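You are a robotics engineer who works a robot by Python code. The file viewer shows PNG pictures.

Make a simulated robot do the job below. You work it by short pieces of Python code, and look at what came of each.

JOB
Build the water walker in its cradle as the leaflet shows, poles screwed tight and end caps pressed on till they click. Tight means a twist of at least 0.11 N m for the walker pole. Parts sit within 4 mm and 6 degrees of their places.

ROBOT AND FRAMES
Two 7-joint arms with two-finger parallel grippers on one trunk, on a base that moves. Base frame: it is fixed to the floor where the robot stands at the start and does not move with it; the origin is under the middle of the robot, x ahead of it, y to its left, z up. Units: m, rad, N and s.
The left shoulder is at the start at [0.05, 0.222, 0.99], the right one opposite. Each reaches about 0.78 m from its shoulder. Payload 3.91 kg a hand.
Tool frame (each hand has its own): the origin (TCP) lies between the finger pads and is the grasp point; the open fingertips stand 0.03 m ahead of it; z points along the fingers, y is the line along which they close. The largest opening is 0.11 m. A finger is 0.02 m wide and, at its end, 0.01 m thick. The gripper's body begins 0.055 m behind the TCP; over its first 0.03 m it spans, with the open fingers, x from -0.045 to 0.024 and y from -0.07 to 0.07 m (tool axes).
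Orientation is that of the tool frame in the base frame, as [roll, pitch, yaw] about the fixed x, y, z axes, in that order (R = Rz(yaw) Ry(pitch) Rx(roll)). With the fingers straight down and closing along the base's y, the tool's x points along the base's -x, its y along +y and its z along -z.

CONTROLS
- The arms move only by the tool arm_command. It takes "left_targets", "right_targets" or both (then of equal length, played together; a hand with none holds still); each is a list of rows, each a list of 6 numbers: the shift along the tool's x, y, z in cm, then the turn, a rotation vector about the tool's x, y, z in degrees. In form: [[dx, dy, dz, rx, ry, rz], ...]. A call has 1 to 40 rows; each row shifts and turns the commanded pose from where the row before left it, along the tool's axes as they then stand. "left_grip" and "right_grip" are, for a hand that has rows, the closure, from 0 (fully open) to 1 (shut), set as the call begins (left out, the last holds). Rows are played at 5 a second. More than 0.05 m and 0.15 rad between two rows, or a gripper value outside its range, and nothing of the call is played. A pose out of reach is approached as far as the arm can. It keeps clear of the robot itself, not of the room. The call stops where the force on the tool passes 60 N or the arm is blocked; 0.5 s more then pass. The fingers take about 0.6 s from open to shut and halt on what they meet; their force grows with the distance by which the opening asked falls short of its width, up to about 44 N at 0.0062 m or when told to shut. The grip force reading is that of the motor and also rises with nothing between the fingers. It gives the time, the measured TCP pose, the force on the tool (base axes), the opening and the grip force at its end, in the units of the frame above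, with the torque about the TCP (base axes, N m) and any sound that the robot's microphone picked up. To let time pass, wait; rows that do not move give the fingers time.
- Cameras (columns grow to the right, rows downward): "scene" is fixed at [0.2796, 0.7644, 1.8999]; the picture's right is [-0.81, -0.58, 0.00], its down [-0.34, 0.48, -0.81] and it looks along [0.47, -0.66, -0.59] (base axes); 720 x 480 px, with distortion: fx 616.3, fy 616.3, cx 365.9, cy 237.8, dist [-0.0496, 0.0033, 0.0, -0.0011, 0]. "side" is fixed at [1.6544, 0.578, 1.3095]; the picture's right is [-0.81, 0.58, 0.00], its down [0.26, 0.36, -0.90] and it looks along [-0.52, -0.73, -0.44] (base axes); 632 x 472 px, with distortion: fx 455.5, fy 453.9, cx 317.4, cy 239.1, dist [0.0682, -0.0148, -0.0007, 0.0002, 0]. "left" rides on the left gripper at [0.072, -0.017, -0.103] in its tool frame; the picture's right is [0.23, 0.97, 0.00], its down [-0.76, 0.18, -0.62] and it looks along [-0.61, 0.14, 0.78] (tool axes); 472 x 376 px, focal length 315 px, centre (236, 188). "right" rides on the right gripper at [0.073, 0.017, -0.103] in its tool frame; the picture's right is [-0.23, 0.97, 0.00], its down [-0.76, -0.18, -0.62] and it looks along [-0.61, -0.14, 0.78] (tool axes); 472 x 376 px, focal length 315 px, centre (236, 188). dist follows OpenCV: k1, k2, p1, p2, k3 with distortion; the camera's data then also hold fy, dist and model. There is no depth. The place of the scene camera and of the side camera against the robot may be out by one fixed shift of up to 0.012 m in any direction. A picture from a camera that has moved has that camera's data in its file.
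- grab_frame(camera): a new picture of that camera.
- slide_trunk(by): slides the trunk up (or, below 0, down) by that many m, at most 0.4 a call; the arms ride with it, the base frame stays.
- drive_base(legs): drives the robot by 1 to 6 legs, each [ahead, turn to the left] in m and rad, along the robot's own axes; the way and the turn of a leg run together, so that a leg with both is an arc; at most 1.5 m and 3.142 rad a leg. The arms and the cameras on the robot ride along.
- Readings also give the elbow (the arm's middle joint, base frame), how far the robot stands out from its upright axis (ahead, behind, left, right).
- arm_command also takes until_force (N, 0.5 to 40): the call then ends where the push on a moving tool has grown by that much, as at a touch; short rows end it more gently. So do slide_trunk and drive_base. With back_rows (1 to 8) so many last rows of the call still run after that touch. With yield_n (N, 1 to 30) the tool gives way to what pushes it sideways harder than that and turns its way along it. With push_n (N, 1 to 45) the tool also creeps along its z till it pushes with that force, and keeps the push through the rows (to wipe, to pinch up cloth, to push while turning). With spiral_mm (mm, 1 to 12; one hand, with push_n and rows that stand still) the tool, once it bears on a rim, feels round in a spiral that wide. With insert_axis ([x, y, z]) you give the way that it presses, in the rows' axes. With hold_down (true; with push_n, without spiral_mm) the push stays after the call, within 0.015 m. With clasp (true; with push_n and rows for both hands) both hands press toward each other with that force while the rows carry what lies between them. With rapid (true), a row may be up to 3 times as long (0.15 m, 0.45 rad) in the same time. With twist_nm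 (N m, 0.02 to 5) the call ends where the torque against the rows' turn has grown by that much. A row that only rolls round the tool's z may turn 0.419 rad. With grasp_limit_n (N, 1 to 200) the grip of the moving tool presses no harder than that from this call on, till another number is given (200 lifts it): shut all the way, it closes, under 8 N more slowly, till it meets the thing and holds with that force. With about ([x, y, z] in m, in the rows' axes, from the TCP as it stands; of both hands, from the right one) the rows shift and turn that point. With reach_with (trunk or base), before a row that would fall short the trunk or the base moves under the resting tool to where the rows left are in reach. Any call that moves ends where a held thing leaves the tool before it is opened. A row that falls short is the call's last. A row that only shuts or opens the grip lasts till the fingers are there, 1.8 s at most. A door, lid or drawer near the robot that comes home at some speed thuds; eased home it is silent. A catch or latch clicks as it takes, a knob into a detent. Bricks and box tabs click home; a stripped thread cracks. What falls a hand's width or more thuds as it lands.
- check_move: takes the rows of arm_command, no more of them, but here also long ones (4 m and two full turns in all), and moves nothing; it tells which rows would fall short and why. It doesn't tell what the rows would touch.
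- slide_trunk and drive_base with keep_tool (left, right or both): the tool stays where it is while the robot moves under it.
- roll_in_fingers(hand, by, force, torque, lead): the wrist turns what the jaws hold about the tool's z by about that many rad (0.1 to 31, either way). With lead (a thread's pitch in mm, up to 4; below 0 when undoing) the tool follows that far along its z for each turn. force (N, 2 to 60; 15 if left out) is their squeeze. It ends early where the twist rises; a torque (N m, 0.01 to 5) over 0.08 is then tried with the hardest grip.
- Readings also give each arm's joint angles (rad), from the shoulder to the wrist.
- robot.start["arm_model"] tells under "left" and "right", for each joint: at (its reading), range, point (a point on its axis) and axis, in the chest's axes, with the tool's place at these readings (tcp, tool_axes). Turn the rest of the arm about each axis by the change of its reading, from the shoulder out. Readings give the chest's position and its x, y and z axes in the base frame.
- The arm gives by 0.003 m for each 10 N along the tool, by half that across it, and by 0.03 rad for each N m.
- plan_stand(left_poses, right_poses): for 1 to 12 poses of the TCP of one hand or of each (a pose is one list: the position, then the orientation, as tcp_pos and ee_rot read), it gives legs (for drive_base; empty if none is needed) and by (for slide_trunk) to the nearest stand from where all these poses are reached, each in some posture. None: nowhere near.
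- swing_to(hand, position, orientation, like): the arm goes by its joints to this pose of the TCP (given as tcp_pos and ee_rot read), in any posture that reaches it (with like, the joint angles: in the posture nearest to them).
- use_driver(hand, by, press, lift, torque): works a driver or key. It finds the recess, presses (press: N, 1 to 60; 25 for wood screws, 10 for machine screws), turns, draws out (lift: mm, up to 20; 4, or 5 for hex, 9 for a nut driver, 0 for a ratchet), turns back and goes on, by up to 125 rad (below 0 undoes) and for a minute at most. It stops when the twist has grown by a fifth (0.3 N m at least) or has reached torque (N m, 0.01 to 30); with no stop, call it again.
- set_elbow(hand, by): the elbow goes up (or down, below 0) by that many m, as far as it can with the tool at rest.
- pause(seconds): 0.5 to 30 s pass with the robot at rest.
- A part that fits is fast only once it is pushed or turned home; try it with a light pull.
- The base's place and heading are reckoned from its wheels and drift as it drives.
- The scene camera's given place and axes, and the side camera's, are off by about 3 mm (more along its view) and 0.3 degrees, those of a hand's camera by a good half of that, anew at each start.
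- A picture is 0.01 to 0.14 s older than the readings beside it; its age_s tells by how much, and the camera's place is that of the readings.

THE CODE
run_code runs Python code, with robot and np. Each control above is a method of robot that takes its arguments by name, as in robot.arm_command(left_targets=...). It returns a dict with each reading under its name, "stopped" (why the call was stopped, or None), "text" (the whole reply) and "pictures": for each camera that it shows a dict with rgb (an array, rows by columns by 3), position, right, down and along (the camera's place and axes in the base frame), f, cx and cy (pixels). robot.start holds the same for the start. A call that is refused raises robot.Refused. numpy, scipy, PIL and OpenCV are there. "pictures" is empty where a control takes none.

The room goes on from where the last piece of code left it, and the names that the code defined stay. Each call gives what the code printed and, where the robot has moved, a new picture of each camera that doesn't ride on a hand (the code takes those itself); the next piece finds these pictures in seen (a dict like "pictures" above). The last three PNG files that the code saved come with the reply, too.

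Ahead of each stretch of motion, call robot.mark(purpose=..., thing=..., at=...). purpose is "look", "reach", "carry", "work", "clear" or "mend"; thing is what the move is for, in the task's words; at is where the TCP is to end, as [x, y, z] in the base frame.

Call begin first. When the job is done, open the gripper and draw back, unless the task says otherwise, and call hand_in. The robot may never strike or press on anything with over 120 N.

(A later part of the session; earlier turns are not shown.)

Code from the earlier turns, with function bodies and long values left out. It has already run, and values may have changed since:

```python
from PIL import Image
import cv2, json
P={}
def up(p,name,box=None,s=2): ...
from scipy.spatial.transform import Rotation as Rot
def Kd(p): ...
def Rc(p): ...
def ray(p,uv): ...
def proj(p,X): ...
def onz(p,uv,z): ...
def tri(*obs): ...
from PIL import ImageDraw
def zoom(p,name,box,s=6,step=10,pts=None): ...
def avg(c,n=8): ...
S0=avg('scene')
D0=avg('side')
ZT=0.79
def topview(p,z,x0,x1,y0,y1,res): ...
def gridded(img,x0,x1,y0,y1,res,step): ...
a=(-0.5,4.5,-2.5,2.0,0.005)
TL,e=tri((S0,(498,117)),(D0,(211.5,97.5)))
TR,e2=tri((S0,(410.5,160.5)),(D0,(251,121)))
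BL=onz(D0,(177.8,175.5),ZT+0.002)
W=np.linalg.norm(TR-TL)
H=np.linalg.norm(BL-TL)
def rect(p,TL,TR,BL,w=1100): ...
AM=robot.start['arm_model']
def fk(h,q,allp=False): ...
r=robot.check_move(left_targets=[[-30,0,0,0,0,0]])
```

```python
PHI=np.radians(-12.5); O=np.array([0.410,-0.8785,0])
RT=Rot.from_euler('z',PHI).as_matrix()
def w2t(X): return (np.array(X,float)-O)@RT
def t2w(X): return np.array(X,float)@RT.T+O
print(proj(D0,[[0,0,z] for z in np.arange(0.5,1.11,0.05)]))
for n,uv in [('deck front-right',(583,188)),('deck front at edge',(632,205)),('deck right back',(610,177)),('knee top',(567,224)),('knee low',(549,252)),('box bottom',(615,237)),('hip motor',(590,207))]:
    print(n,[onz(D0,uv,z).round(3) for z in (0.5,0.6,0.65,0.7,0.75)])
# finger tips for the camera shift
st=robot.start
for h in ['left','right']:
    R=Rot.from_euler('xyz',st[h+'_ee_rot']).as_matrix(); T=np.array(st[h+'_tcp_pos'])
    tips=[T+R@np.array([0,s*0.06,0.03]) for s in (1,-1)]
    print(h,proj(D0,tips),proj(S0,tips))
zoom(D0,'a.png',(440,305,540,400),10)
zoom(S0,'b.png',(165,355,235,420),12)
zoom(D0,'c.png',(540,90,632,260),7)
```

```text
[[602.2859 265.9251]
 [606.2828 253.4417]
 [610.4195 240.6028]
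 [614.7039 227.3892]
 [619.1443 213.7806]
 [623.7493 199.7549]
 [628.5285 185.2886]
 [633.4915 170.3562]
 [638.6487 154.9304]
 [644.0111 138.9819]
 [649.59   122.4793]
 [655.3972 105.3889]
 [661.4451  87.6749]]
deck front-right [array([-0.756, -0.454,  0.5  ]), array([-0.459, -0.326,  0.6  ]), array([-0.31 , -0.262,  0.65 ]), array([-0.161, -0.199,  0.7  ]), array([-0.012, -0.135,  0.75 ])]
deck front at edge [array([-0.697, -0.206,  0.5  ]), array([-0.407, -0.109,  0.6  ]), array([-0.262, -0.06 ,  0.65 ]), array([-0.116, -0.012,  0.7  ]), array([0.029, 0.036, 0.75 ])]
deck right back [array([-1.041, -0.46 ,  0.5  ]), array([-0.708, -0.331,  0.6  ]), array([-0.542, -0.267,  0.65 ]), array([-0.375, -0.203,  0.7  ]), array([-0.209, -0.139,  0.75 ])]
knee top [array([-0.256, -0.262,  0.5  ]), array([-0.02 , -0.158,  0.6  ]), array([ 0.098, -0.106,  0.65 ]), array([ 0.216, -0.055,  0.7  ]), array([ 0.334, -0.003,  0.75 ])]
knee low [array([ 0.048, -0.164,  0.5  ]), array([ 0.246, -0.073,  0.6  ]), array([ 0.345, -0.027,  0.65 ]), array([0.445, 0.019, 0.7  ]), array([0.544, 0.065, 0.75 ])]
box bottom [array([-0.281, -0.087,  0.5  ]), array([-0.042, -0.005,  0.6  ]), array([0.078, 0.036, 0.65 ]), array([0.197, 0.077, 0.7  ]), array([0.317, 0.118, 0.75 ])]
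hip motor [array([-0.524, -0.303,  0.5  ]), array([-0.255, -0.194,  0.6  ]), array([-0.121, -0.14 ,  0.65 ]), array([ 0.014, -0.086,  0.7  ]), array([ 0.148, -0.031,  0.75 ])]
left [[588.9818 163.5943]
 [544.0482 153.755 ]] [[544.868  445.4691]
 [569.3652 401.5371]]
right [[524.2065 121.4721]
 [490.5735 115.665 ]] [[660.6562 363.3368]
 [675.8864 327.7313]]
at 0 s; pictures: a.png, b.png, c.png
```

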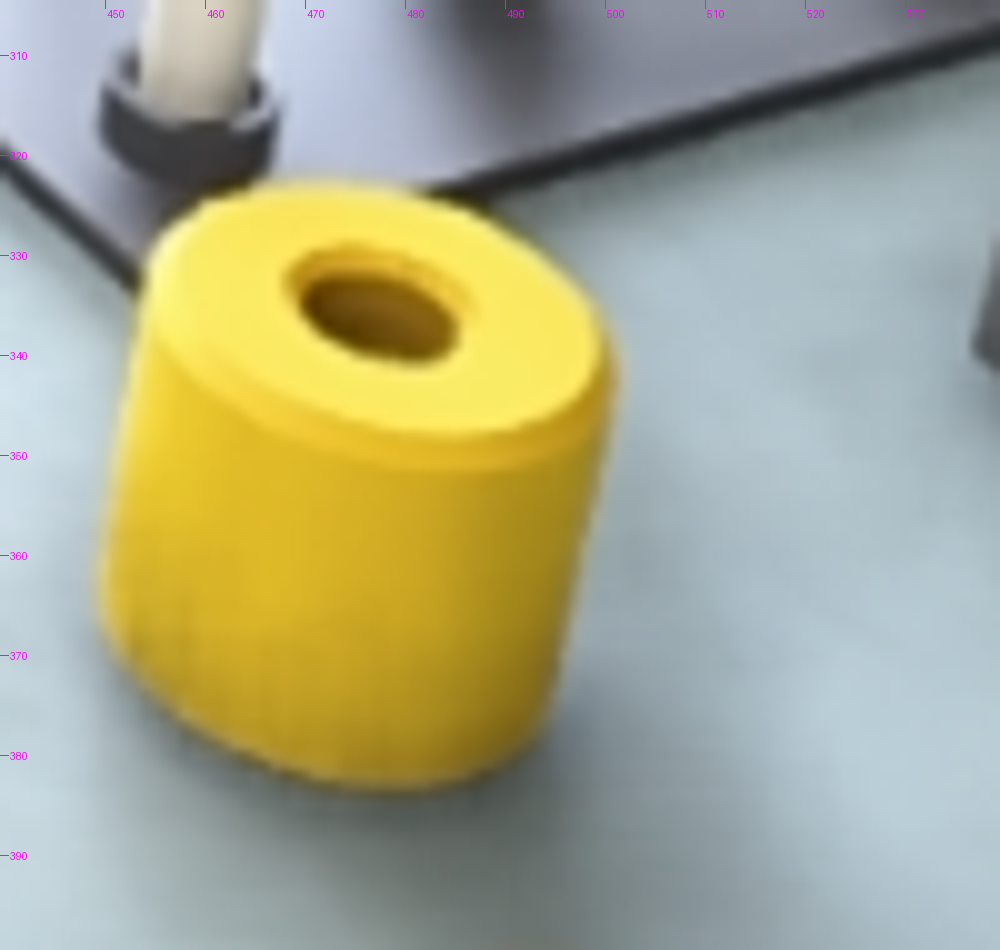

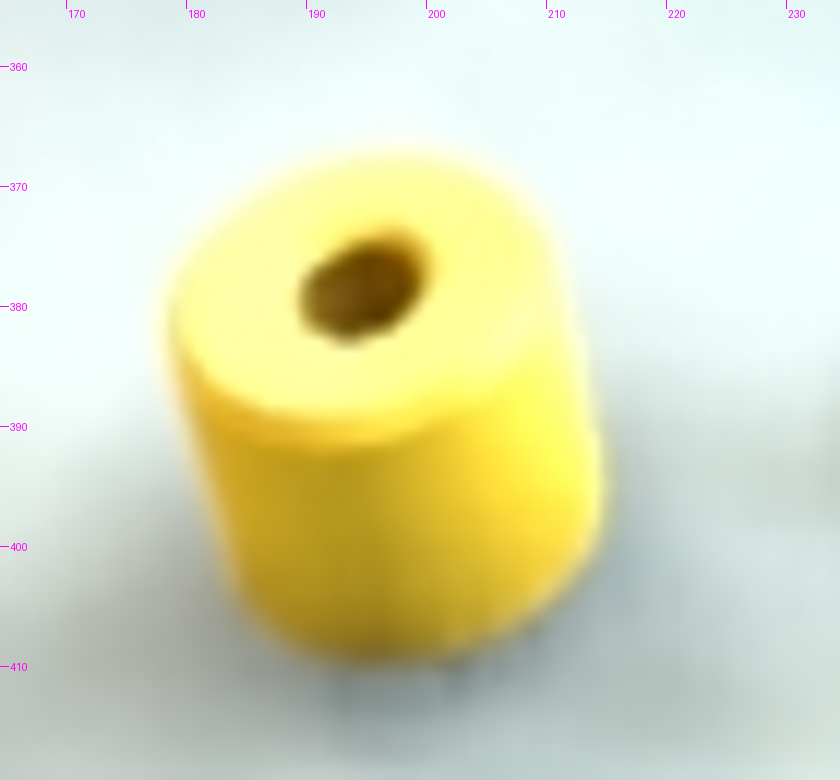

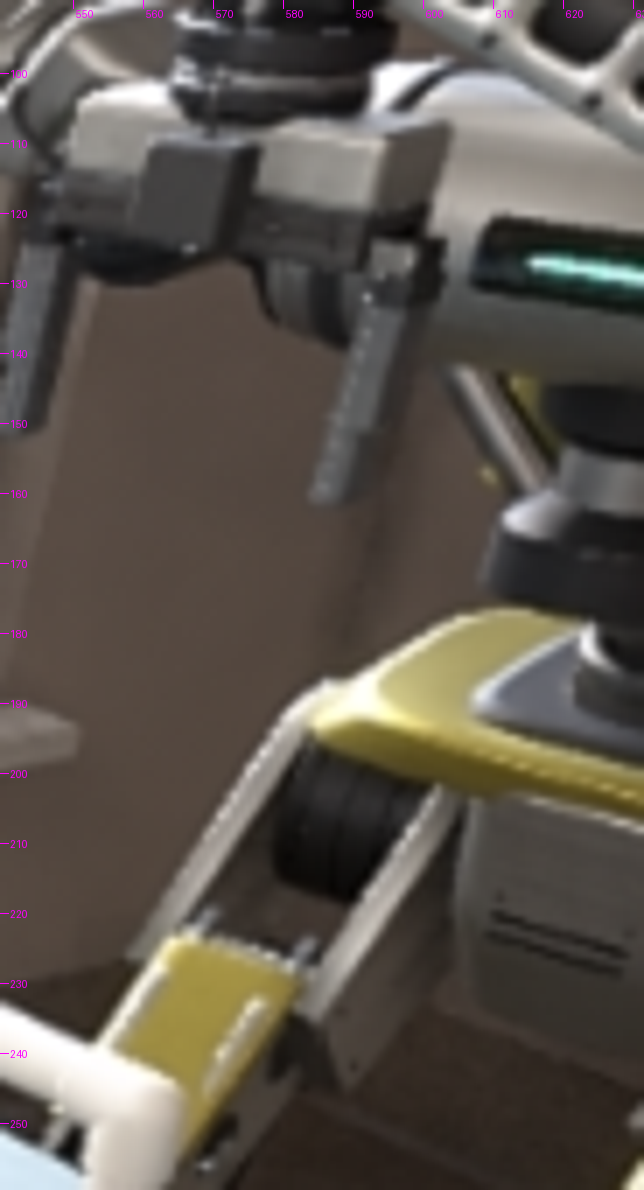

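```python
obs=[('h1 L top',(251.5,357),(464.5,277)),('h1 R top',(321,319),(404,234)),('h2 L top',(288,370),(497,247)),('h2 R top',(336,340),(452,223)),('h3 L top',(312,421),(533,274)),('h4 L',(352,436),(559,248)),('h4 R',(389,409),(521,230)),('cork',(131,390),(497,410)),('box corner',(241,433),(540,328)),('sample top',(228,206),(245,190)),('build top',(105.5,204.5),(106,286)),('pooljet TL',(342.5,229),(353,148.5)),('pooljet TR',(460.5,171.5),(289,113.5)),('jet top',(527.5,258),(374,148.5)),('plate corner',(239,387),(454,334)),('washer1',(484.5,218),(265,178.5))]
for n,a,b in obs:
    X,e=tri((S0,a),(D0,b)); print(n,X,w2t(X),e)
zoom(S0,'a.png',(630,260,720,375),9)
zoom(D0,'b.png',(475,70,605,170),9)
```

```text
h1 L top [1.0271 0.1539 0.8887] [0.379  1.1415 0.8887] [0.0038, 0.0038]
h1 R top [ 0.9825 -0.0356  0.8858] [0.3765 0.9468 0.8858] [0.0002, 0.0002]
h2 L top [0.9237 0.1458 0.912 ] [0.2798 1.1112 0.912 ] [0.0003, 0.0003]
h2 R top [0.8963 0.0172 0.9094] [0.2809 0.9797 0.9094] [0.0014, 0.0014]
h3 L top [0.8369 0.179  0.8404] [0.1879 1.1248 0.8404] [0.0021, 0.0021]
h4 L [0.7375 0.1718 0.8646] [0.0924 1.0962 0.8646] [0.0001, 0.0001]
h4 R [0.7156 0.0726 0.8628] [0.0925 0.9947 0.8628] [0.0003, 0.0003]
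cork [1.206  0.3516 0.8451] [0.5109 1.3732 0.8451] [0.0032, 0.0032]
box corner [0.9537 0.2711 0.8127] [0.282  1.2401 0.8127] [0.0006, 0.0006]
sample top [ 1.3239 -0.0939  1.0424] [0.7224 0.9638 1.0424] [0.0009, 0.0009]
build top [1.5899 0.083  1.0384] [0.9438 1.1941 1.0384] [0.0027, 0.0027]
pooljet TL [ 1.0191 -0.1733  1.0506] [0.442  0.8203 1.0506] [0.0013, 0.0013]
pooljet TR [ 0.9229 -0.5805  1.0504] [0.4363 0.402  1.0504] [0.0003, 0.0003]
jet top [ 0.6644 -0.487   0.9265] [0.1637 0.4373 0.9265] [0.0003, 0.0003]
plate corner [1.0607 0.1753 0.7887] [0.4072 1.1696 0.7887] [0.002, 0.002]
washer1 [ 0.9117 -0.7662  0.798 ] [0.4655 0.2182 0.798 ] [0.0011, 0.0011]
at 0 s; pictures: a.png, b.png
```

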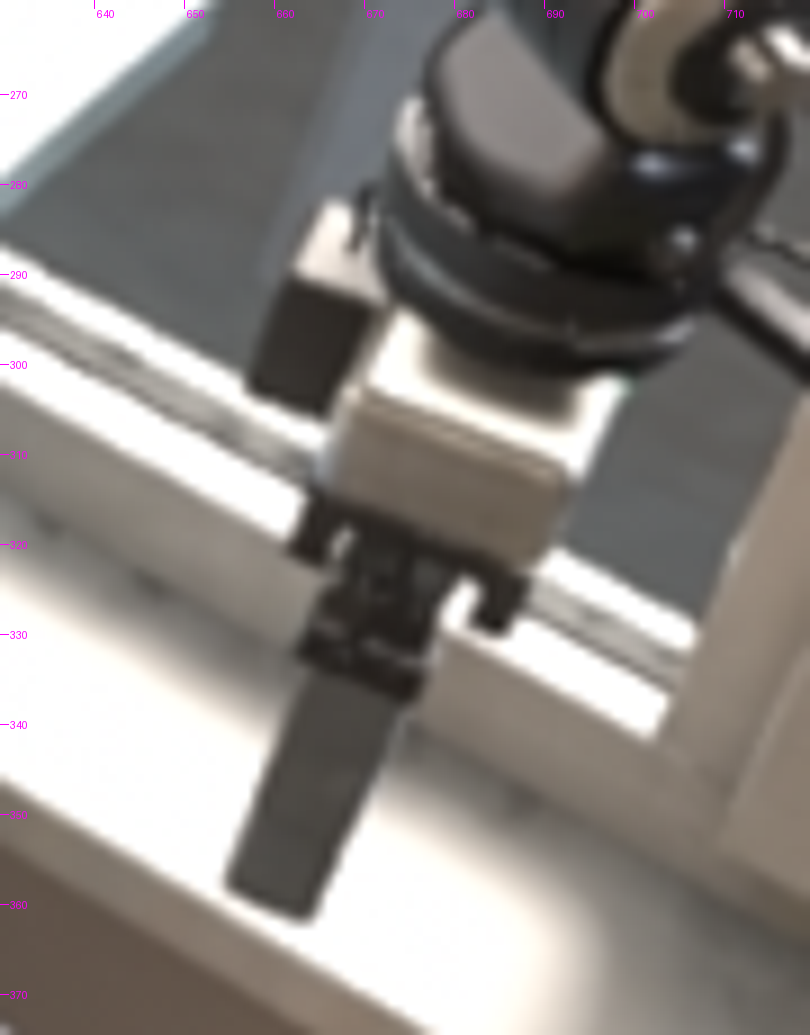

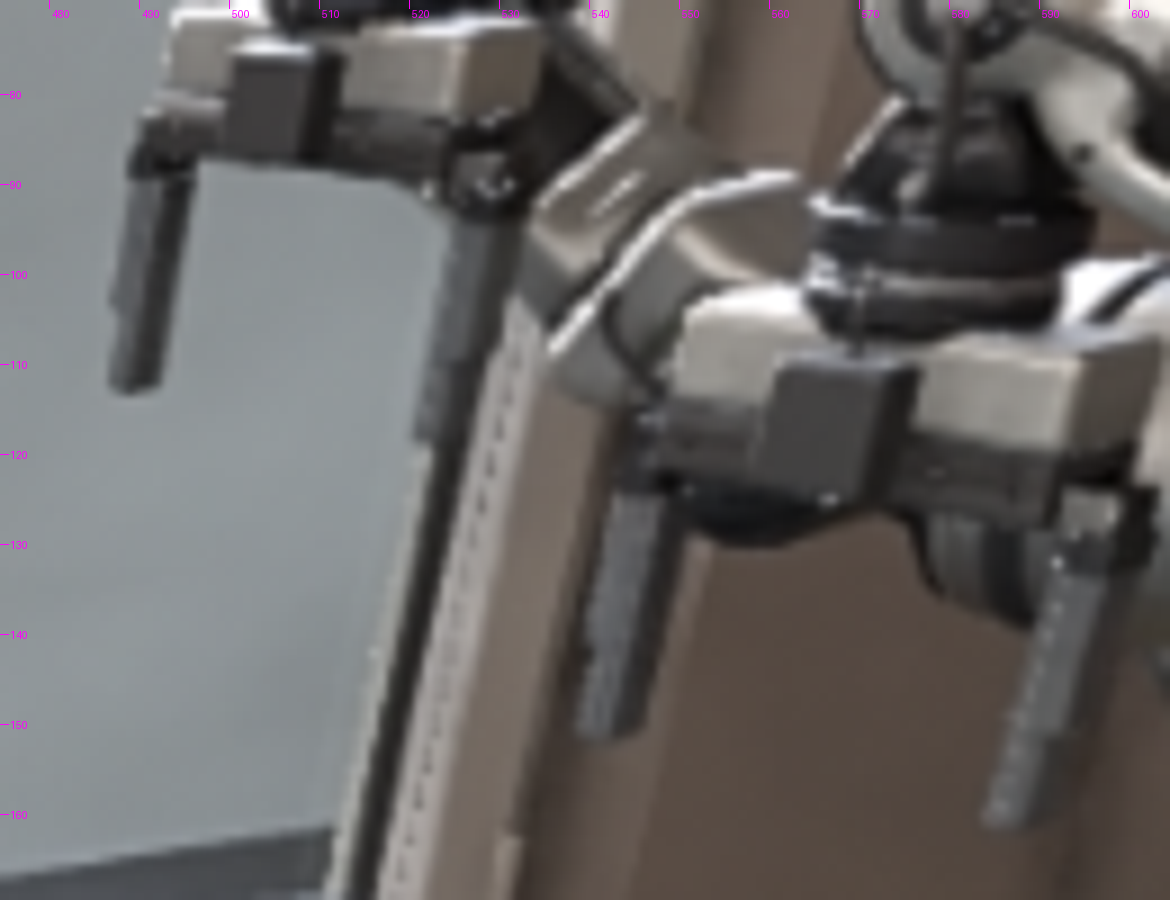

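```python
X,e=tri((S0,(659.7,360)),(D0,(522.7,118.7))); print('tip',X-np.array([0.2835,-0.2269,1.0052]),e)
ST=dict(robot.start); LOG=[]
def upd(r,show=True):
    ST.update({k:v for k,v in r.items() if k not in('pictures','text')}); LOG.append({k:v for k,v in r.items() if k!='pictures'})
    if show: print(r['text'])
    return r
def pose(h): return np.array(ST[h+'_tcp_pos'],float),Rot.from_euler('xyz',ST[h+'_ee_rot']).as_matrix()
def chest(): return np.array(ST['chest position'],float),np.array(ST['chest axes'],float).T
def Rside(yaw,tilt):
    # fingers point along yaw (deg), tilt deg below level, camera on top
    y,t=np.radians([yaw,tilt]); z=np.array([np.cos(y)*np.cos(t),np.sin(y)*np.cos(t),-np.sin(t)]); x=np.array([np.cos(y)*np.sin(t),np.sin(y)*np.sin(t),np.cos(t)])
    return np.stack([x,np.cross(z,x),z],1)
robot.mark(purpose='reach',thing='yellow float',at=[1.11,0.249,0.82])
upd(robot.slide_trunk(by=0.19))
D1=avg('side',4); zoom(D1,'a.png',(500,60,632,330),4)
```

```text
tip [ 0.0044 -0.0027  0.007 ] [0.002, 0.002]
t: 2.9
left_tcp_pos: [0.4043, -0.0203, 1.1753]
left_ee_rot: [-3.141, 0.0, -3.141]
left_contact_force: [0.1, -1.1, 0.8]
left_moment: [0.01, 0.0, 0.01]
left_grip_width: 0.11
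left_grasp_force: 0.0
left_joint angles: [1.747, 0.098, -1.162, 1.442, 1.703, -2.012, 1.41]
left_elbow: [0.344, 0.232, 1.2377]
right_tcp_pos: [0.283, -0.2861, 1.2256]
right_ee_rot: [3.141, 0.001, 3.14]
right_contact_force: [0.4, -0.1, 0.2]
right_moment: [0.0, 0.02, 0.01]
right_grip_width: 0.11
right_grasp_force: 0.1
right_joint angles: [-0.04, 2.121, 0.663, 2.049, -0.789, 1.77, -2.375]
right_elbow: [0.0711, -0.471, 1.3433]
trunk travel left (down, up): [-0.422, 0.06]
robot x, y, heading: [0.002, 0.0019, 0.001]
stands out: [0.448, 0.293, 0.298, 0.543]
chest position: [0.0002, 0.0003, 1.1802]
chest axes: [[1.0, 0.0, -0.0001], [0.0, 1.0, 0.0], [0.0001, 0.0, 1.0]]
at 3 s; pictures: scene, side, a.png
```

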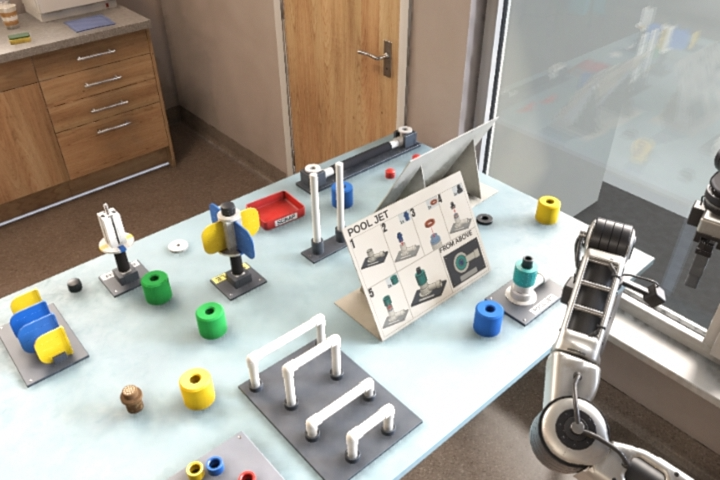

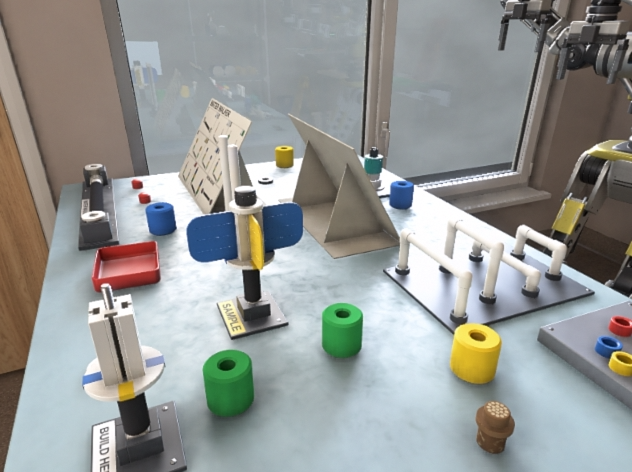

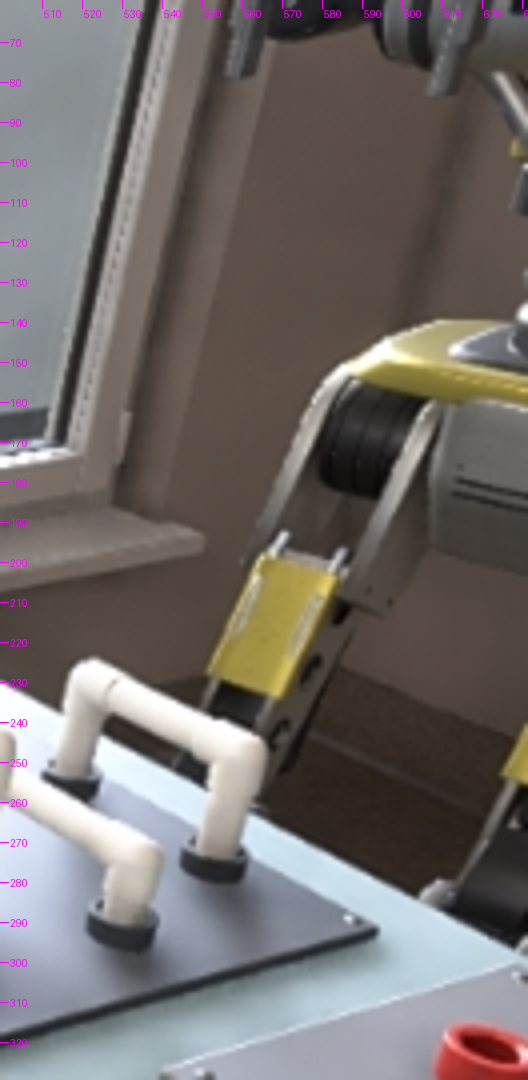

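```python
def ony(p,uv,y):
    o,v=ray(p,uv); return o+v*(y-o[1])/v[1]
for uv in [(590,152),(573,200),(560,230),(550,255)]:
    print(uv,[ony(D1,uv,y).round(3) for y in (-0.08,-0.11,-0.14)])
for uv in [(626,252),(608,283)]:
    print(uv,[ony(D1,uv,y).round(3) for y in (0.05,0.08,0.11)])
SH=np.array([0.004,-0.002,0.007])   # fixed cameras read this much too large
from scipy.interpolate import CubicSpline, PchipInterpolator
from scipy.spatial.transform import Slerp, RotationSpline
def rv(R): return Rot.from_matrix(R).as_rotvec()
def dense(T0,R0,wps,blend=0.04,n=400):
    # polyline with rounded corners; wps: (T,R or None)
    Ts=[np.array(T0,float)]+[np.array(w[0],float) for w in wps]
    Rs=[R0]+[w[1] for w in wps]
    if Rs[-1] is None: Rs[-1]=[r for r in Rs if r is not None][-1]
    seg=np.array([max(np.linalg.norm(Ts[i+1]-Ts[i]),1e-5) for i in range(len(wps))]); s=np.r_[0,np.cumsum(seg)]
    u=np.linspace(0,s[-1],n)
    Pp=np.stack([np.interp(u,s,[t[k] for t in Ts]) for k in range(3)],1)
    for i in range(1,len(Ts)-1):
        b=min(blend,seg[i-1]*0.5,seg[i]*0.5); m=(u>s[i]-b)&(u<s[i]+b)
        A=Ts[i]+(Ts[i-1]-Ts[i])*b/seg[i-1]; C=Ts[i]+(Ts[i+1]-Ts[i])*b/seg[i]; t=((u[m]-s[i]+b)/(2*b))[:,None]
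        Pp[m]=(1-t)**2*A+2*t*(1-t)*Ts[i]+t*t*C
    idx=[i for i,r in enumerate(Rs) if r is not None]
    RR=Slerp(s[idx],Rot.from_matrix([Rs[i] for i in idx]))(np.clip(u,0,s[-1]))
    return Pp,RR
def plan(T0,R0,wps,blend=0.05,v=0.042,w=0.13,n=None,ease=2):
    Pp,RR=dense(T0,R0,wps,blend)
    c=np.maximum(np.linalg.norm(np.diff(Pp,axis=0),axis=1)/v,(RR[:-1].inv()*RR[1:]).magnitude()/w); c=np.r_[0,np.cumsum(c+1e-9)]
    def prof(N): 
        k=np.arange(N); return np.minimum(1,np.minimum(k+1,N-k)/(ease+1.0))
    N=1
    while prof(N).sum()<c[-1]: N+=1
    if n: assert n>=N,(n,N); N=n
    f=np.cumsum(prof(N)); f=f/f[-1]*c[-1]
    Ps=np.stack([np.interp(f,c,Pp[:,k]) for k in range(3)],1); Rs=Slerp(c,RR)(np.clip(f,0,c[-1])).as_matrix()
    return list(zip(Ps,Rs))
def torows(T0,R0,ps):
    rows=[];T,R=T0,R0
    for T1,R1 in ps:
        rows.append([float(x) for x in np.r_[R.T@(T1-T)*100,np.degrees(rv(R.T@R1))]]); T,R=T1,R1
    return rows
def mkrows(left=None,right=None,**k):
    W={h:w for h,w in(('left',left),('right',right)) if w}
    N=max(len(plan(*pose(h),w,**k)) for h,w in W.items()); k['n']=max(N,k.get('n') or 0)
    return {h+'_targets':torows(*pose(h),plan(*pose(h),w,**k)) for h,w in W.items()}
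def chk(rows): 
    t=robot.check_move(**rows)['text']; print(len(list(rows.values())[0]),'rows:',t); return t.startswith('every row')
def jac(h,q):
    T,R=fk(h,q); J=np.zeros((6,7))
    for i in range(7):
        d=np.array(q,float); d[i]+=1e-5; T2,R2=fk(h,d); J[:3,i]=(T2-T)/1e-5; J[3:,i]=cv2.Rodrigues(R2@R.T)[0].ravel()/1e-5
    return T,R,J
def fkJ(h,q):
    m=AM[h]; R=np.eye(3); t=np.zeros(3); pts=[];ax=[]
    for i in range(7):
        p=np.array(m['point'][i]); a=np.array(m['axis'][i]); a=a/np.linalg.norm(a)
        pts.append(R@p+t); ax.append(R@a)
        Ri=cv2.Rodrigues(a*(q[i]-m['at'][i]))[0]; t=t+R@(p-Ri@p); R=R@Ri
    T=R@np.array(m['tcp'])+t; Rt=R@np.array(m['tool_axes']).T
    pts=np.array(pts);ax=np.array(ax)
    return T,Rt,np.vstack([np.cross(ax,T-pts).T,ax.T]),pts
def ik(h,Tc,Rc_,q0,it=60):
    q=np.array(q0,float); lo,hi=np.array(AM[h]['range']).T
    for i in range(it):
        T,R,J,pts=fkJ(h,q); e=np.r_[Tc-T,rv(Rc_@R.T)*0.3]; J=J.copy(); J[3:]*=0.3
        if np.linalg.norm(e)<2e-4: break
        dq=J.T@np.linalg.solve(J@J.T+1e-4*np.eye(6),e)
        bl=((q<=lo+1e-6)&(dq<0))|((q>=hi-1e-6)&(dq>0))
        if bl.any(): J[:,bl]=0; dq=J.T@np.linalg.solve(J@J.T+1e-4*np.eye(6),e)
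        q=np.clip(q+dq*min(1,0.3/max(np.abs(dq).max(),1e-9)),lo,hi)
    return q,np.linalg.norm(e),pts
def sols(h,Tc,Rc_,n=60,seed=0):
    rg=np.random.default_rng(seed); lo,hi=np.array(AM[h]['range']).T; out=[]
    for i in range(n):
        q,e,pts=ik(h,Tc,Rc_,rg.uniform(lo,hi))
        if e<1e-3: out.append((np.minimum(q-lo,hi-q).min(),q,pts[3]))
    return sorted(out,key=lambda x:-x[0])
def simpath(h,ps,q0,C=None,step=3):
    c,Rch=C or chest(); q=np.array(q0)
    for i,(T,R) in enumerate(ps):
        q,e,pts=ik(h,Rch.T@(T-c),Rch.T@R,q)
        if i%step==0 or i==len(ps)-1 or e>2e-3: print(i,q.round(2),'err %.3f'%e,'elbow',(Rch@pts[3]+c).round(3))
    return q
YN=np.array([1.1096,0.2487,0.8541])-SH
C=(np.array([0.40,0,1.18]),np.eye(3))
Rg=Rside(-10,30); Tg=np.array([YN[0],YN[1],0.82])
for m,q,el in sols('left',Tg-C[0],Rg)[:14]: print(round(m,2),q.round(2),el.round(3))
```

```text
(590, 152) [array([ 0.138, -0.08 ,  0.916]), array([ 0.069, -0.11 ,  0.898]), array([-0.  , -0.14,  0.88])]
(573, 200) [array([ 0.162, -0.08 ,  0.762]), array([ 0.094, -0.11 ,  0.737]), array([ 0.026, -0.14 ,  0.712])]
(560, 230) [array([ 0.195, -0.08 ,  0.663]), array([ 0.128, -0.11 ,  0.634]), array([ 0.062, -0.14 ,  0.605])]
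(550, 255) [array([ 0.218, -0.08 ,  0.577]), array([ 0.153, -0.11 ,  0.544]), array([ 0.087, -0.14 ,  0.51 ])]
(626, 252) [array([-0.012,  0.05 ,  0.574]), array([0.083, 0.08 , 0.615]), array([0.178, 0.11 , 0.657])]
(608, 283) [array([0.053, 0.05 , 0.473]), array([0.144, 0.08 , 0.521]), array([0.235, 0.11 , 0.568])]
0.67 [ 1.16  0.44 -1.81  0.71 -0.17 -0.11 -1.27] [ 0.303  0.332 -0.115]
0.67 [ 1.18  0.44 -1.88  0.71 -0.29 -0.11 -1.09] [ 0.305  0.33  -0.111]
0.5 [ 0.8   0.32 -0.66  0.71 -2.36  0.31 -0.11] [ 0.267  0.305 -0.187]
0.5 [ 0.9   0.41 -1.03  0.71 -2.36  0.22  0.24] [ 0.276  0.324 -0.166]
0.49 [ 1.25  0.41 -2.08  0.71 -0.59 -0.14 -0.62] [ 0.312  0.325 -0.099]
0.42 [ 0.97  0.43 -1.25  0.71 -2.44  0.17  0.51] [ 0.283  0.33  -0.152]
0.42 [ 1.27  0.4  -2.15  0.71 -0.65 -0.16 -0.5 ] [ 0.315  0.322 -0.094]
0.36 [ 0.76 -0.04  0.42  0.71  0.43 -0.54  2.26] [ 0.268  0.219 -0.204]
0.36 [ 1.    0.44 -1.33  0.71 -2.5   0.15  0.64] [ 0.285  0.332 -0.147]
0.36 [ 0.73  0.15 -0.11  0.71 -2.51  0.44 -0.53] [ 0.261  0.264 -0.207]
0.33 [ 1.01  0.44 -1.36  0.71 -2.53  0.15  0.7 ] [ 0.286  0.332 -0.145]
0.28 [ 1.02  0.45 -1.41  0.71 -2.59  0.14  0.8 ] [ 0.288  0.333 -0.141]
0.24 [ 1.31 -0.16  2.3   0.71 -0.37 -0.56  1.09] [ 0.333  0.189 -0.089]
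0.2 [ 0.91 -0.2   1.06  0.71  0.16 -0.61  1.85] [ 0.289  0.179 -0.174]
at 3 s; pictures: none, as the robot has not moved
```

```python
robot.mark(purpose='reach',thing='yellow float',at=[1.106,0.251,0.82])
upd(robot.drive_base(legs=[[0.41,0]]))
T0,R0=pose('left')
Rg=Rside(-10,30); Tg=np.array([YN[0],YN[1],0.82])
dh=np.array([np.cos(np.radians(-10)),np.sin(np.radians(-10)),0])
Tp=Tg-dh*0.06+[0,0,0.085]
Rm=Rot.from_euler('y',-30,degrees=True).as_matrix()@Rside(85,90)
Tm=(T0+Tp)/2+[0,0.03,0.04]
wp=[(Tm,Rm),(Tp,Rg)]
rows=mkrows(left=wp,blend=0.2,w=0.145); chk(rows)
simpath('left',plan(T0,R0,wp,blend=0.2,w=0.145),ST['left_joint angles'])
```

```text
t: 5.8
left_tcp_pos: [0.8167, -0.0195, 1.175]
left_ee_rot: [-3.141, 0.0, -3.139]
left_contact_force: [0.5, 0.0, 0.3]
left_moment: [0.0, 0.01, 0.02]
left_grip_width: 0.11
left_grasp_force: 0.1
left_joint angles: [1.747, 0.096, -1.161, 1.44, 1.703, -2.012, 1.41]
left_elbow: [0.7547, 0.2328, 1.2397]
right_tcp_pos: [0.6976, -0.2865, 1.2256]
right_ee_rot: [3.141, 0.001, 3.141]
right_contact_force: [0.5, -0.4, 0.8]
right_moment: [0.02, 0.01, 0.0]
right_grip_width: 0.11
right_grasp_force: 0.1
right_joint angles: [-0.04, 2.122, 0.663, 2.047, -0.789, 1.77, -2.377]
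right_elbow: [0.484, -0.4665, 1.3459]
trunk travel left (down, up): [-0.422, 0.061]
robot x, y, heading: [0.4145, -0.0022, 0.004]
stands out: [0.448, 0.293, 0.298, 0.543]
chest position: [0.4132, -0.0005, 1.1804]
chest axes: [[1.0, 0.0017, -0.0002], [-0.0017, 1.0, 0.0], [0.0002, 0.0, 1.0]]
26 rows: every row is in reach
0 [ 1.75  0.11 -1.18  1.45  1.7  -2.01  1.36] err 0.000 elbow [0.755 0.237 1.24 ]
3 [ 1.73  0.21 -1.24  1.54  1.58 -2.    0.93] err 0.000 elbow [0.753 0.266 1.233]
6 [ 1.7   0.35 -1.3   1.66  1.43 -1.92  0.45] err 0.000 elbow [0.746 0.306 1.222]
9 [ 1.66  0.51 -1.36  1.78  1.28 -1.76 -0.02] err 0.000 elbow [0.73  0.351 1.208]
12 [ 1.6   0.68 -1.41  1.84  1.16 -1.53 -0.49] err 0.000 elbow [0.706 0.394 1.19 ]
15 [ 1.56  0.76 -1.53  1.85  0.95 -1.35 -0.87] err 0.000 elbow [0.692 0.413 1.178]
18 [ 1.5   0.82 -1.66  1.81  0.71 -1.1  -1.19] err 0.000 elbow [0.678 0.427 1.163]
21 [ 1.44  0.86 -1.78  1.69  0.46 -0.79 -1.45] err 0.000 elbow [0.669 0.435 1.148]
24 [ 1.36  0.85 -1.85  1.49  0.2  -0.47 -1.6 ] err 0.000 elbow [0.668 0.433 1.131]
25 [ 1.35  0.84 -1.85  1.46  0.17 -0.43 -1.61] err 0.000 elbow [0.668 0.432 1.128]
at 6 s; pictures: scene, side
```

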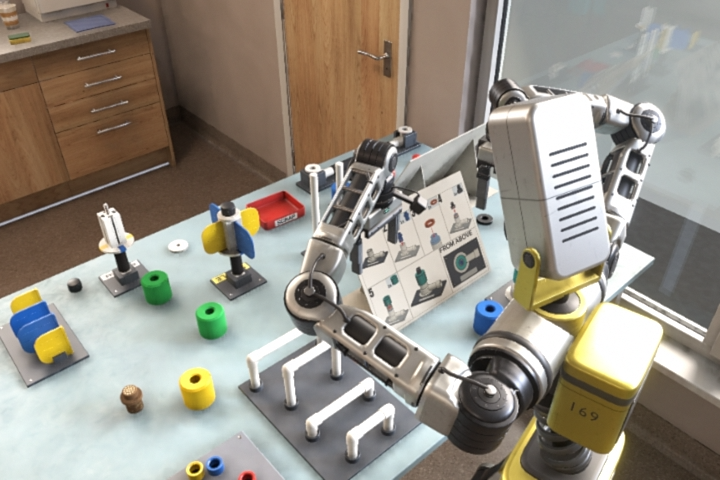

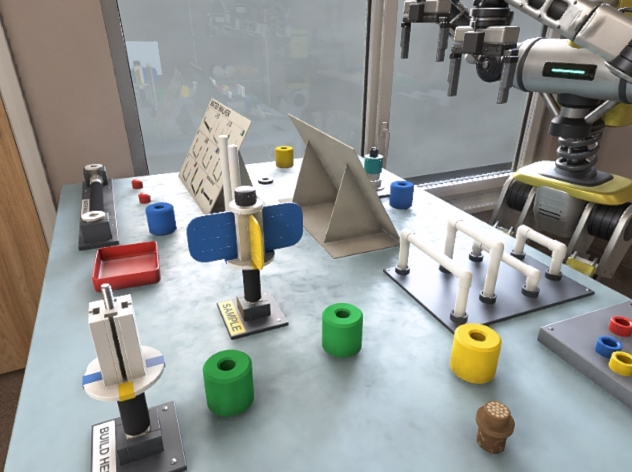

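```python
L1=avg('left',4);R1=avg('right',4)
Image.fromarray(np.hstack([L1['rgb'][::-1,::-1],R1['rgb'][::-1,::-1]])).save('b.png')
def brief(r,hs=('left','right')):
    upd(r,False)
    std={'t','trunk travel left (down, up)','robot x, y, heading','stands out','chest position','chest axes'}
    for l in r['text'].split('\n'):
        k=l.split(':')[0]
        if k in('trunk travel left (down, up)','chest axes'): continue
        if (k.startswith('left_') and 'left' not in hs) or (k.startswith('right_') and 'right' not in hs): continue
        print(l)
    return r
brief(robot.arm_command(**rows),['left'])
print(Tp)
L2=avg('left',6); zoom(L2,'a.png',(0,0,472,376),2.5,20,pts=proj(L2,[YN]))
```

```text
t: 11.4
left_tcp_pos: [1.0451, 0.2622, 0.9047]
left_ee_rot: [-3.138, -1.046, -0.184]
left_contact_force: [-0.1, -0.1, 1.1]
left_moment: [0.0, -0.01, -0.03]
left_grip_width: 0.11
left_grasp_force: 0.0
left_joint angles: [1.466, 0.815, -2.032, 1.457, 0.07, -0.415, -1.408]
left_elbow: [0.6757, 0.4279, 1.1458]
left joints allow a turn about the tool's z of: [2.269, -6.283]
robot x, y, heading: [0.4149, -0.0022, 0.004]
stands out: [0.675, 0.293, 0.498, 0.543]
chest position: [0.4134, -0.0005, 1.1807]
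[1.0465 0.2611 0.905 ]
at 11 s; pictures: scene, side, b.png, a.png
```

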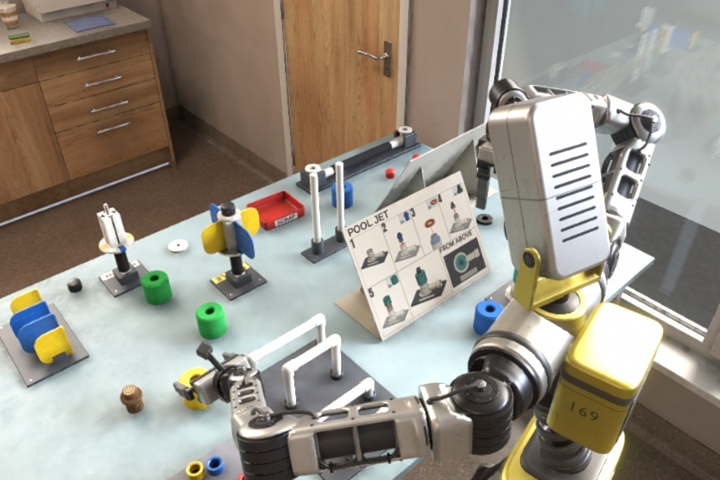

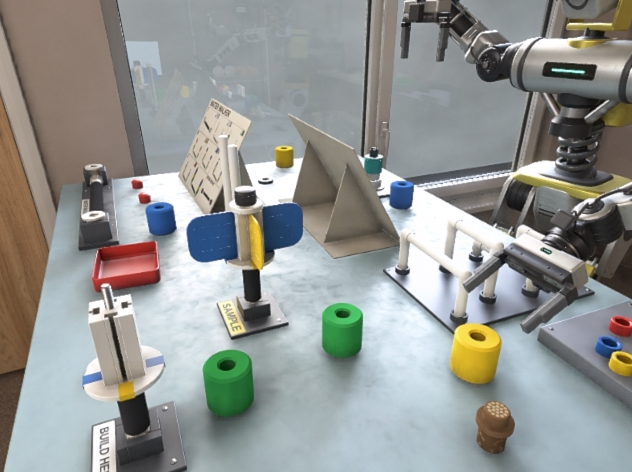

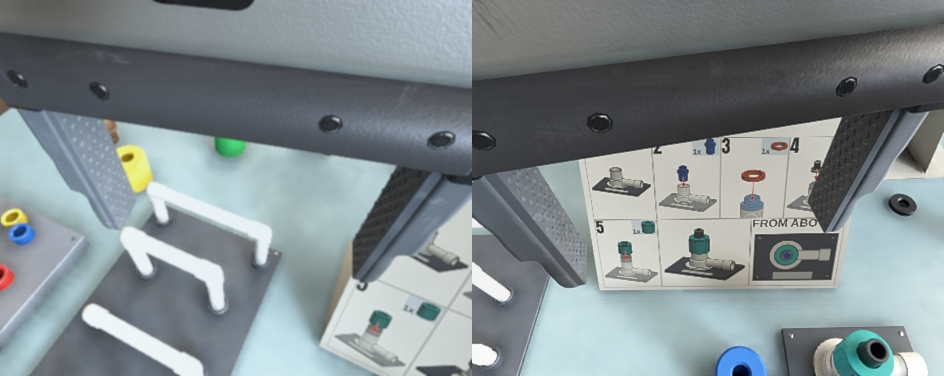

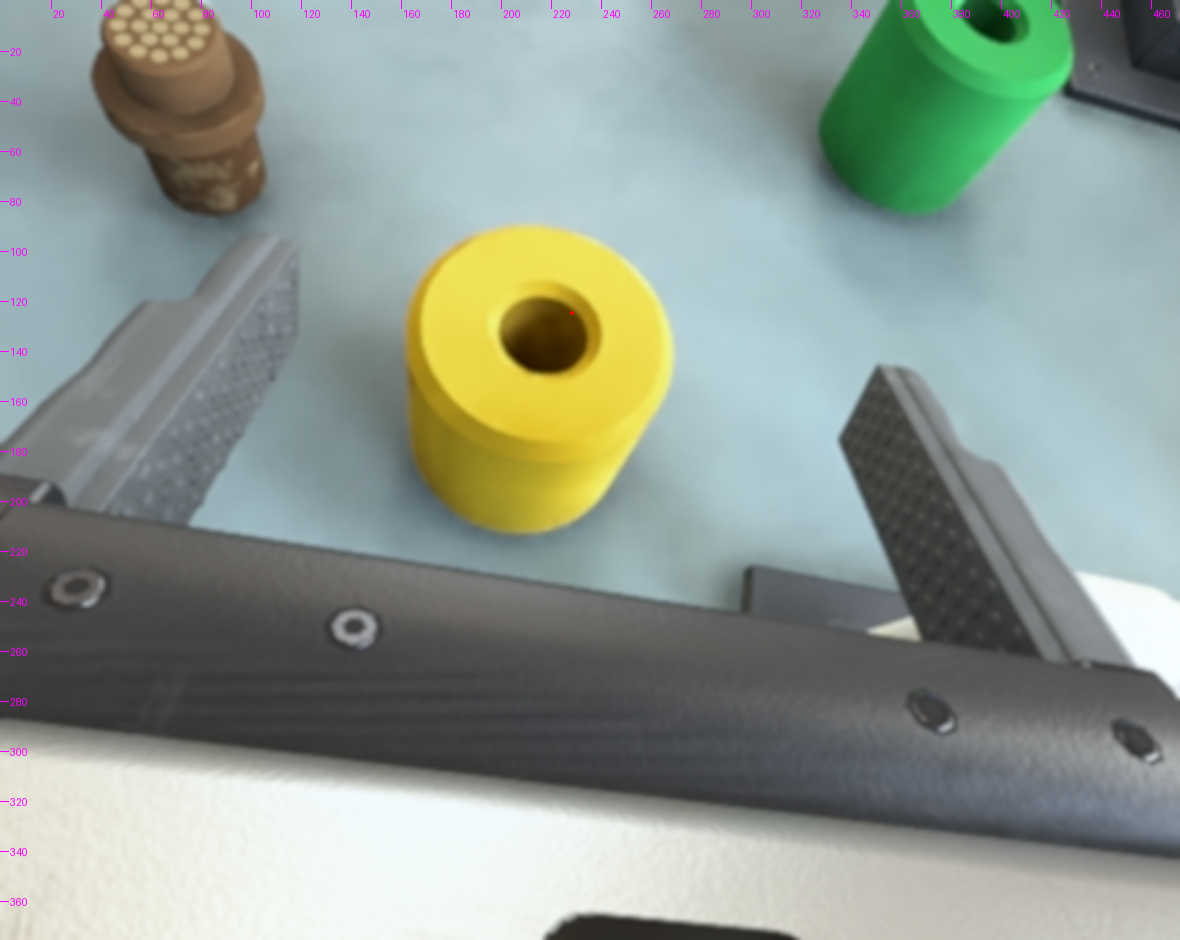

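```python
from scipy.optimize import least_squares
from scipy.ndimage import map_coordinates, gaussian_filter
def circ(c,r,ang,R=np.eye(3)):
    a=np.radians(ang); return np.array(c)+r*(np.outer(np.cos(a),R[:,0])+np.outer(np.sin(a),R[:,1]))
def edges(p,X,X2,w=4,thr=4,sign=0):
    # X: model points, X2: the same moved a bit along the curve; returns the image edge points found along the normals
    a=proj(p,X);b=proj(p,X2);t=b-a;t/=np.linalg.norm(t,axis=1)[:,None];nn=np.stack([-t[:,1],t[:,0]],1)
    img=gaussian_filter(p['rgb'].astype(float),(0.6,0.6,0)); s=np.arange(-w,w+.01,0.2); out=[];ok=[]
    for ai,ni in zip(a,nn):
        pts=ai+s[:,None]*ni
        v=np.stack([map_coordinates(img[...,k],[pts[:,1],pts[:,0]],order=1,mode='nearest') for k in range(3)],1)
        gv=np.gradient(gaussian_filter(v,(2.5,0),mode='nearest'),0.2,axis=0)
        g=np.linalg.norm(gv,axis=1) if sign==0 else sign*gv.sum(1)/1.7
        j=g.argmax(); ok.append(g[j]>thr and 1<j<len(s)-2 and 1<pts[j,0]<img.shape[1]-2 and 1<pts[j,1]<img.shape[0]-2); out.append(pts[j])
    return np.array(out),nn,np.array(ok)
def fitcirc(p,c,r,ang,free='xyr',R=np.eye(3),ws=(5,3,2),sign=0):
    x=np.r_[c,r].astype(float); idx=['xyzr'.index(k) for k in free]; ang=np.array(ang,float)
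    for w in ws:
        E,nn,ok=edges(p,circ(x[:3],x[3],ang,R),circ(x[:3],x[3],ang+1,R),w,sign=sign)
        def f(v):
            y=x.copy(); y[idx]=v; return ((proj(p,circ(y[:3],y[3],ang,R))-E)*nn).sum(1)[ok]
        s=least_squares(f,x[idx],loss='soft_l1',f_scale=0.3,x_scale=1e-3); x[idx]=s.x
    return x,round(float(np.median(np.abs(s.fun))),2),int(ok.sum())
def camtool(p,h):
    T,R=pose(h); return R.T@(p['position']-T),Rc(p)@R
T,R=pose('left')
tips=[T+R@np.array([x,y,0.03]) for x in(.01,-.01) for y in(.055,-.055)]
print(proj(L2,tips)); print(camtool(L2,'left'))
A=np.arange(0,360,6)
for z in (0.84,0.847,0.854):
    c=onz(L2,(217,131),z)
    print(z,fitcirc(L2,c,0.031,A),fitcirc(L2,c,0.014,A,ws=(2,2)))
print('side',fitcirc(D0,YN+SH,0.031,A,ws=(2,2,1.5)))
zoom(L2,'a.png',(60,70,400,240),4,20,pts=proj(L2,tips))
zoom(L1,'b.png',(150,80,420,260),5,20,pts=proj(L1,[YN,np.array([1.0607,0.1753,0.7887])-SH,np.array([0.9537,0.2711,0.8127])-SH]))
```

```text
[[349.402  145.0791]
 [114.9806  94.8605]
 [332.2718 177.4906]
 [115.226  134.7649]]
(array([ 0.074 , -0.016 , -0.1017]), array([[ 0.2275,  0.9738,  0.0009],
       [-0.7615,  0.1785, -0.6232],
       [-0.607 ,  0.1411,  0.7821]]))
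0.84 (array([1.1049, 0.2567, 0.84  , 0.0324]), 0.26, 57) (array([1.1057, 0.2563, 0.84  , 0.0141]), 0.36, 53)
0.847 (array([1.1008, 0.2578, 0.847 , 0.0311]), 0.26, 57) (array([1.1014, 0.2575, 0.847 , 0.0137]), 0.33, 53)
0.854 (array([1.0966, 0.2588, 0.854 , 0.03  ]), 0.35, 57) (array([1.097 , 0.2588, 0.854 , 0.0133]), 0.27, 53)
side (array([1.1082, 0.2497, 0.8541, 0.0323]), 0.33, 60)
at 11 s; pictures: a.png, b.png
```

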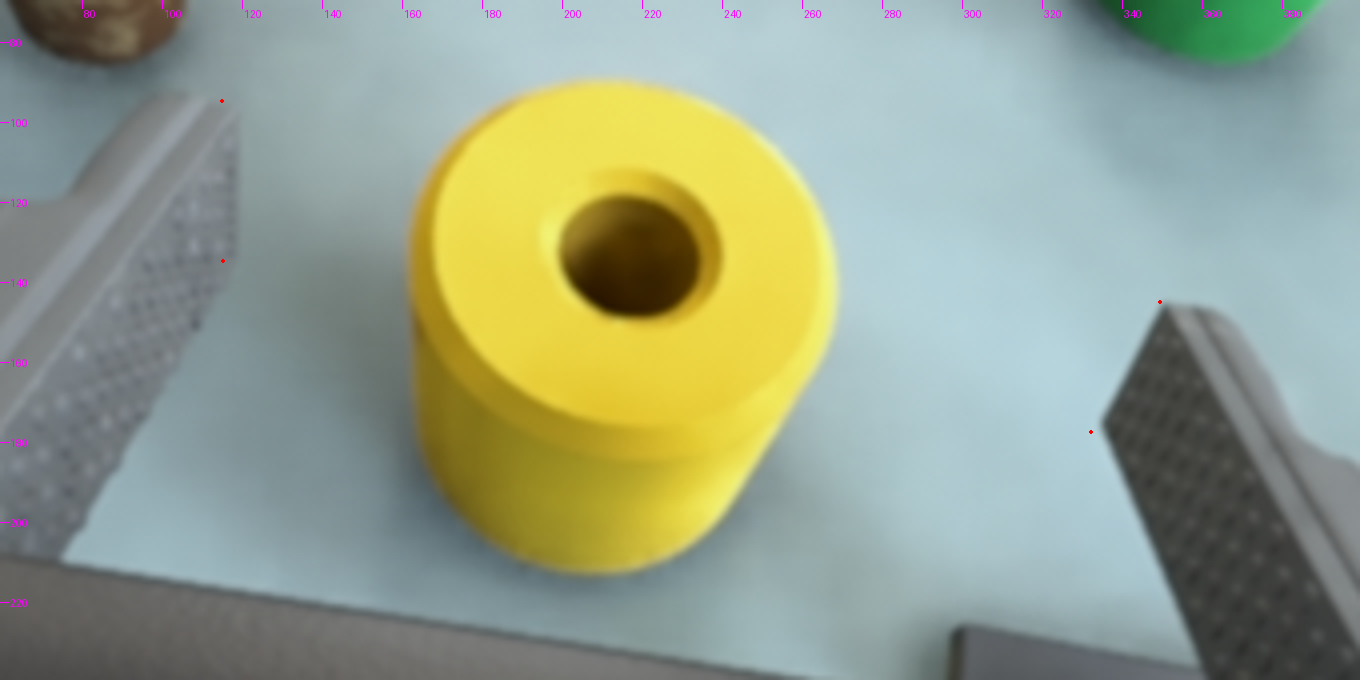

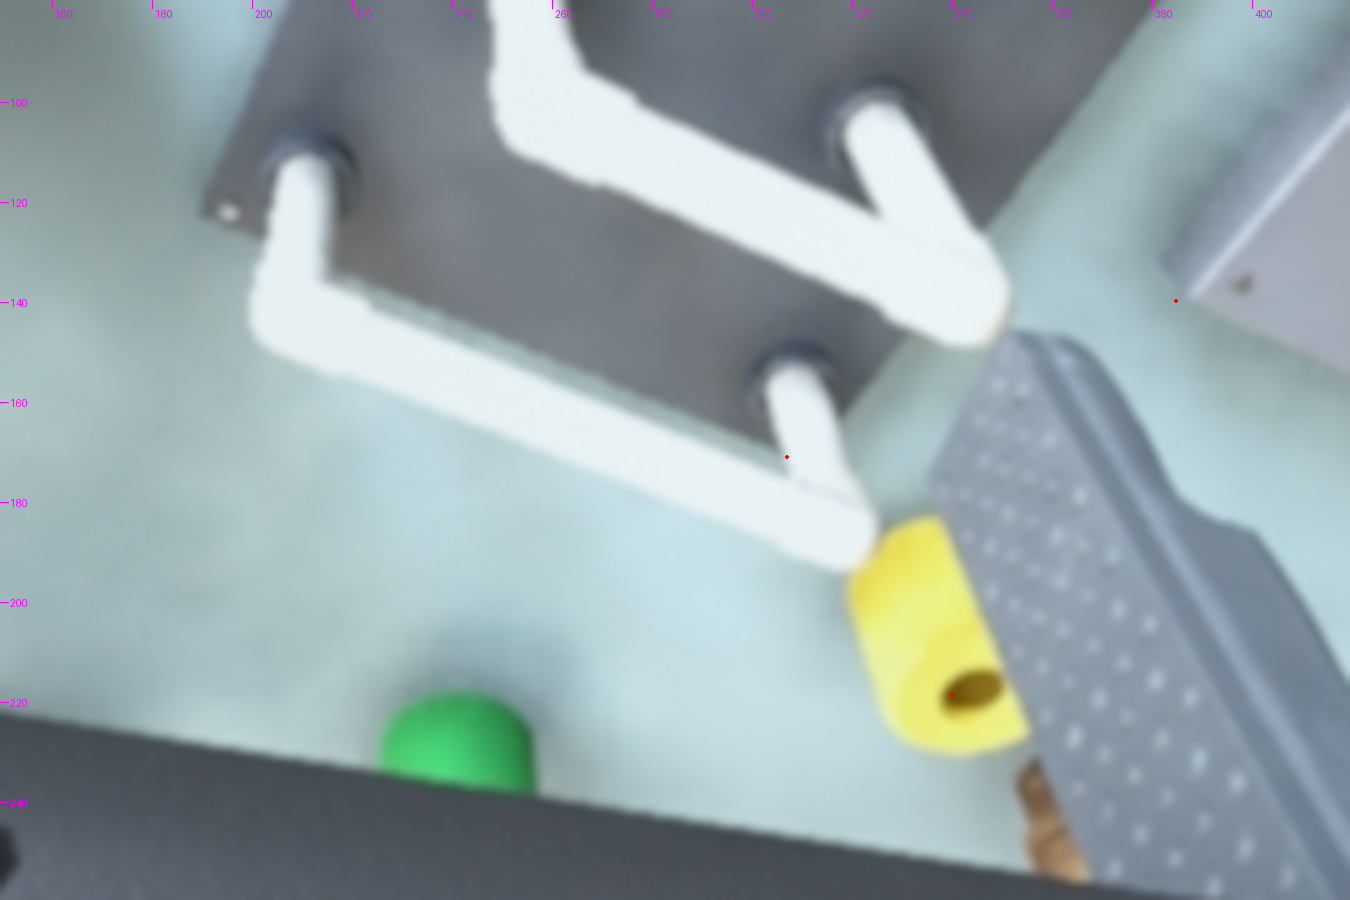

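```python
print(tri((L1,(343.5,218.5)),(L2,(217.3,131))))
Tg=np.array([1.100,0.259,0.82])
robot.mark(purpose='reach',thing='yellow float',at=Tg.tolist())
rows=mkrows(left=[(Tg,Rg)],v=0.03)
if chk(rows):
    r=brief(robot.arm_command(**rows),['left'])
    if not r['stopped']:
        L3=avg('left',4)
        r=brief(robot.arm_command(left_targets=[[0]*6],left_grip=1,grasp_limit_n=25),['left'])
        L4=avg('left',6)
        up(np.hstack([L3['rgb'],L4['rgb']]),'a.png',s=1.6)
```

```text
(array([1.1027, 0.2575, 0.8466]), [0.0017, 0.0017])
6 rows: every row is in reach
t: 13.0
left_tcp_pos: [1.1038, 0.2571, 0.8204]
left_ee_rot: [3.138, -1.046, -0.17]
left_contact_force: [-0.6, 0.1, 0.0]
left_moment: [0.03, -0.02, 0.01]
left_grip_width: 0.11
left_grasp_force: 0.0
left_joint angles: [1.159, 0.524, -1.803, 0.85, -0.162, -0.168, -1.297]
left_elbow: [0.7056, 0.3524, 1.0687]
left joints allow a turn about the tool's z of: [2.793, -6.283]
robot x, y, heading: [0.4149, -0.0022, 0.004]
stands out: [0.731, 0.293, 0.417, 0.543]
chest position: [0.4135, -0.0005, 1.1807]
t: 15.3
left_tcp_pos: [1.1019, 0.2579, 0.822]
left_ee_rot: [3.139, -1.047, -0.17]
left_contact_force: [-0.1, -0.1, -0.1]
left_mean force: [0.01, -0.14, -0.14]
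left_moment: [0.02, 0.0, 0.0]
left_grip_width: 0.0671
left_grasp_force: 21.9
left_joint angles: [1.162, 0.525, -1.806, 0.853, -0.161, -0.171, -1.299]
left_elbow: [0.7059, 0.3555, 1.0708]
left joints allow a turn about the tool's z of: [2.793, -6.283]
robot x, y, heading: [0.4149, -0.0022, 0.004]
stands out: [0.728, 0.293, 0.418, 0.543]
chest position: [0.4134, -0.0005, 1.1807]
at 15 s; pictures: scene, side, a.png
```

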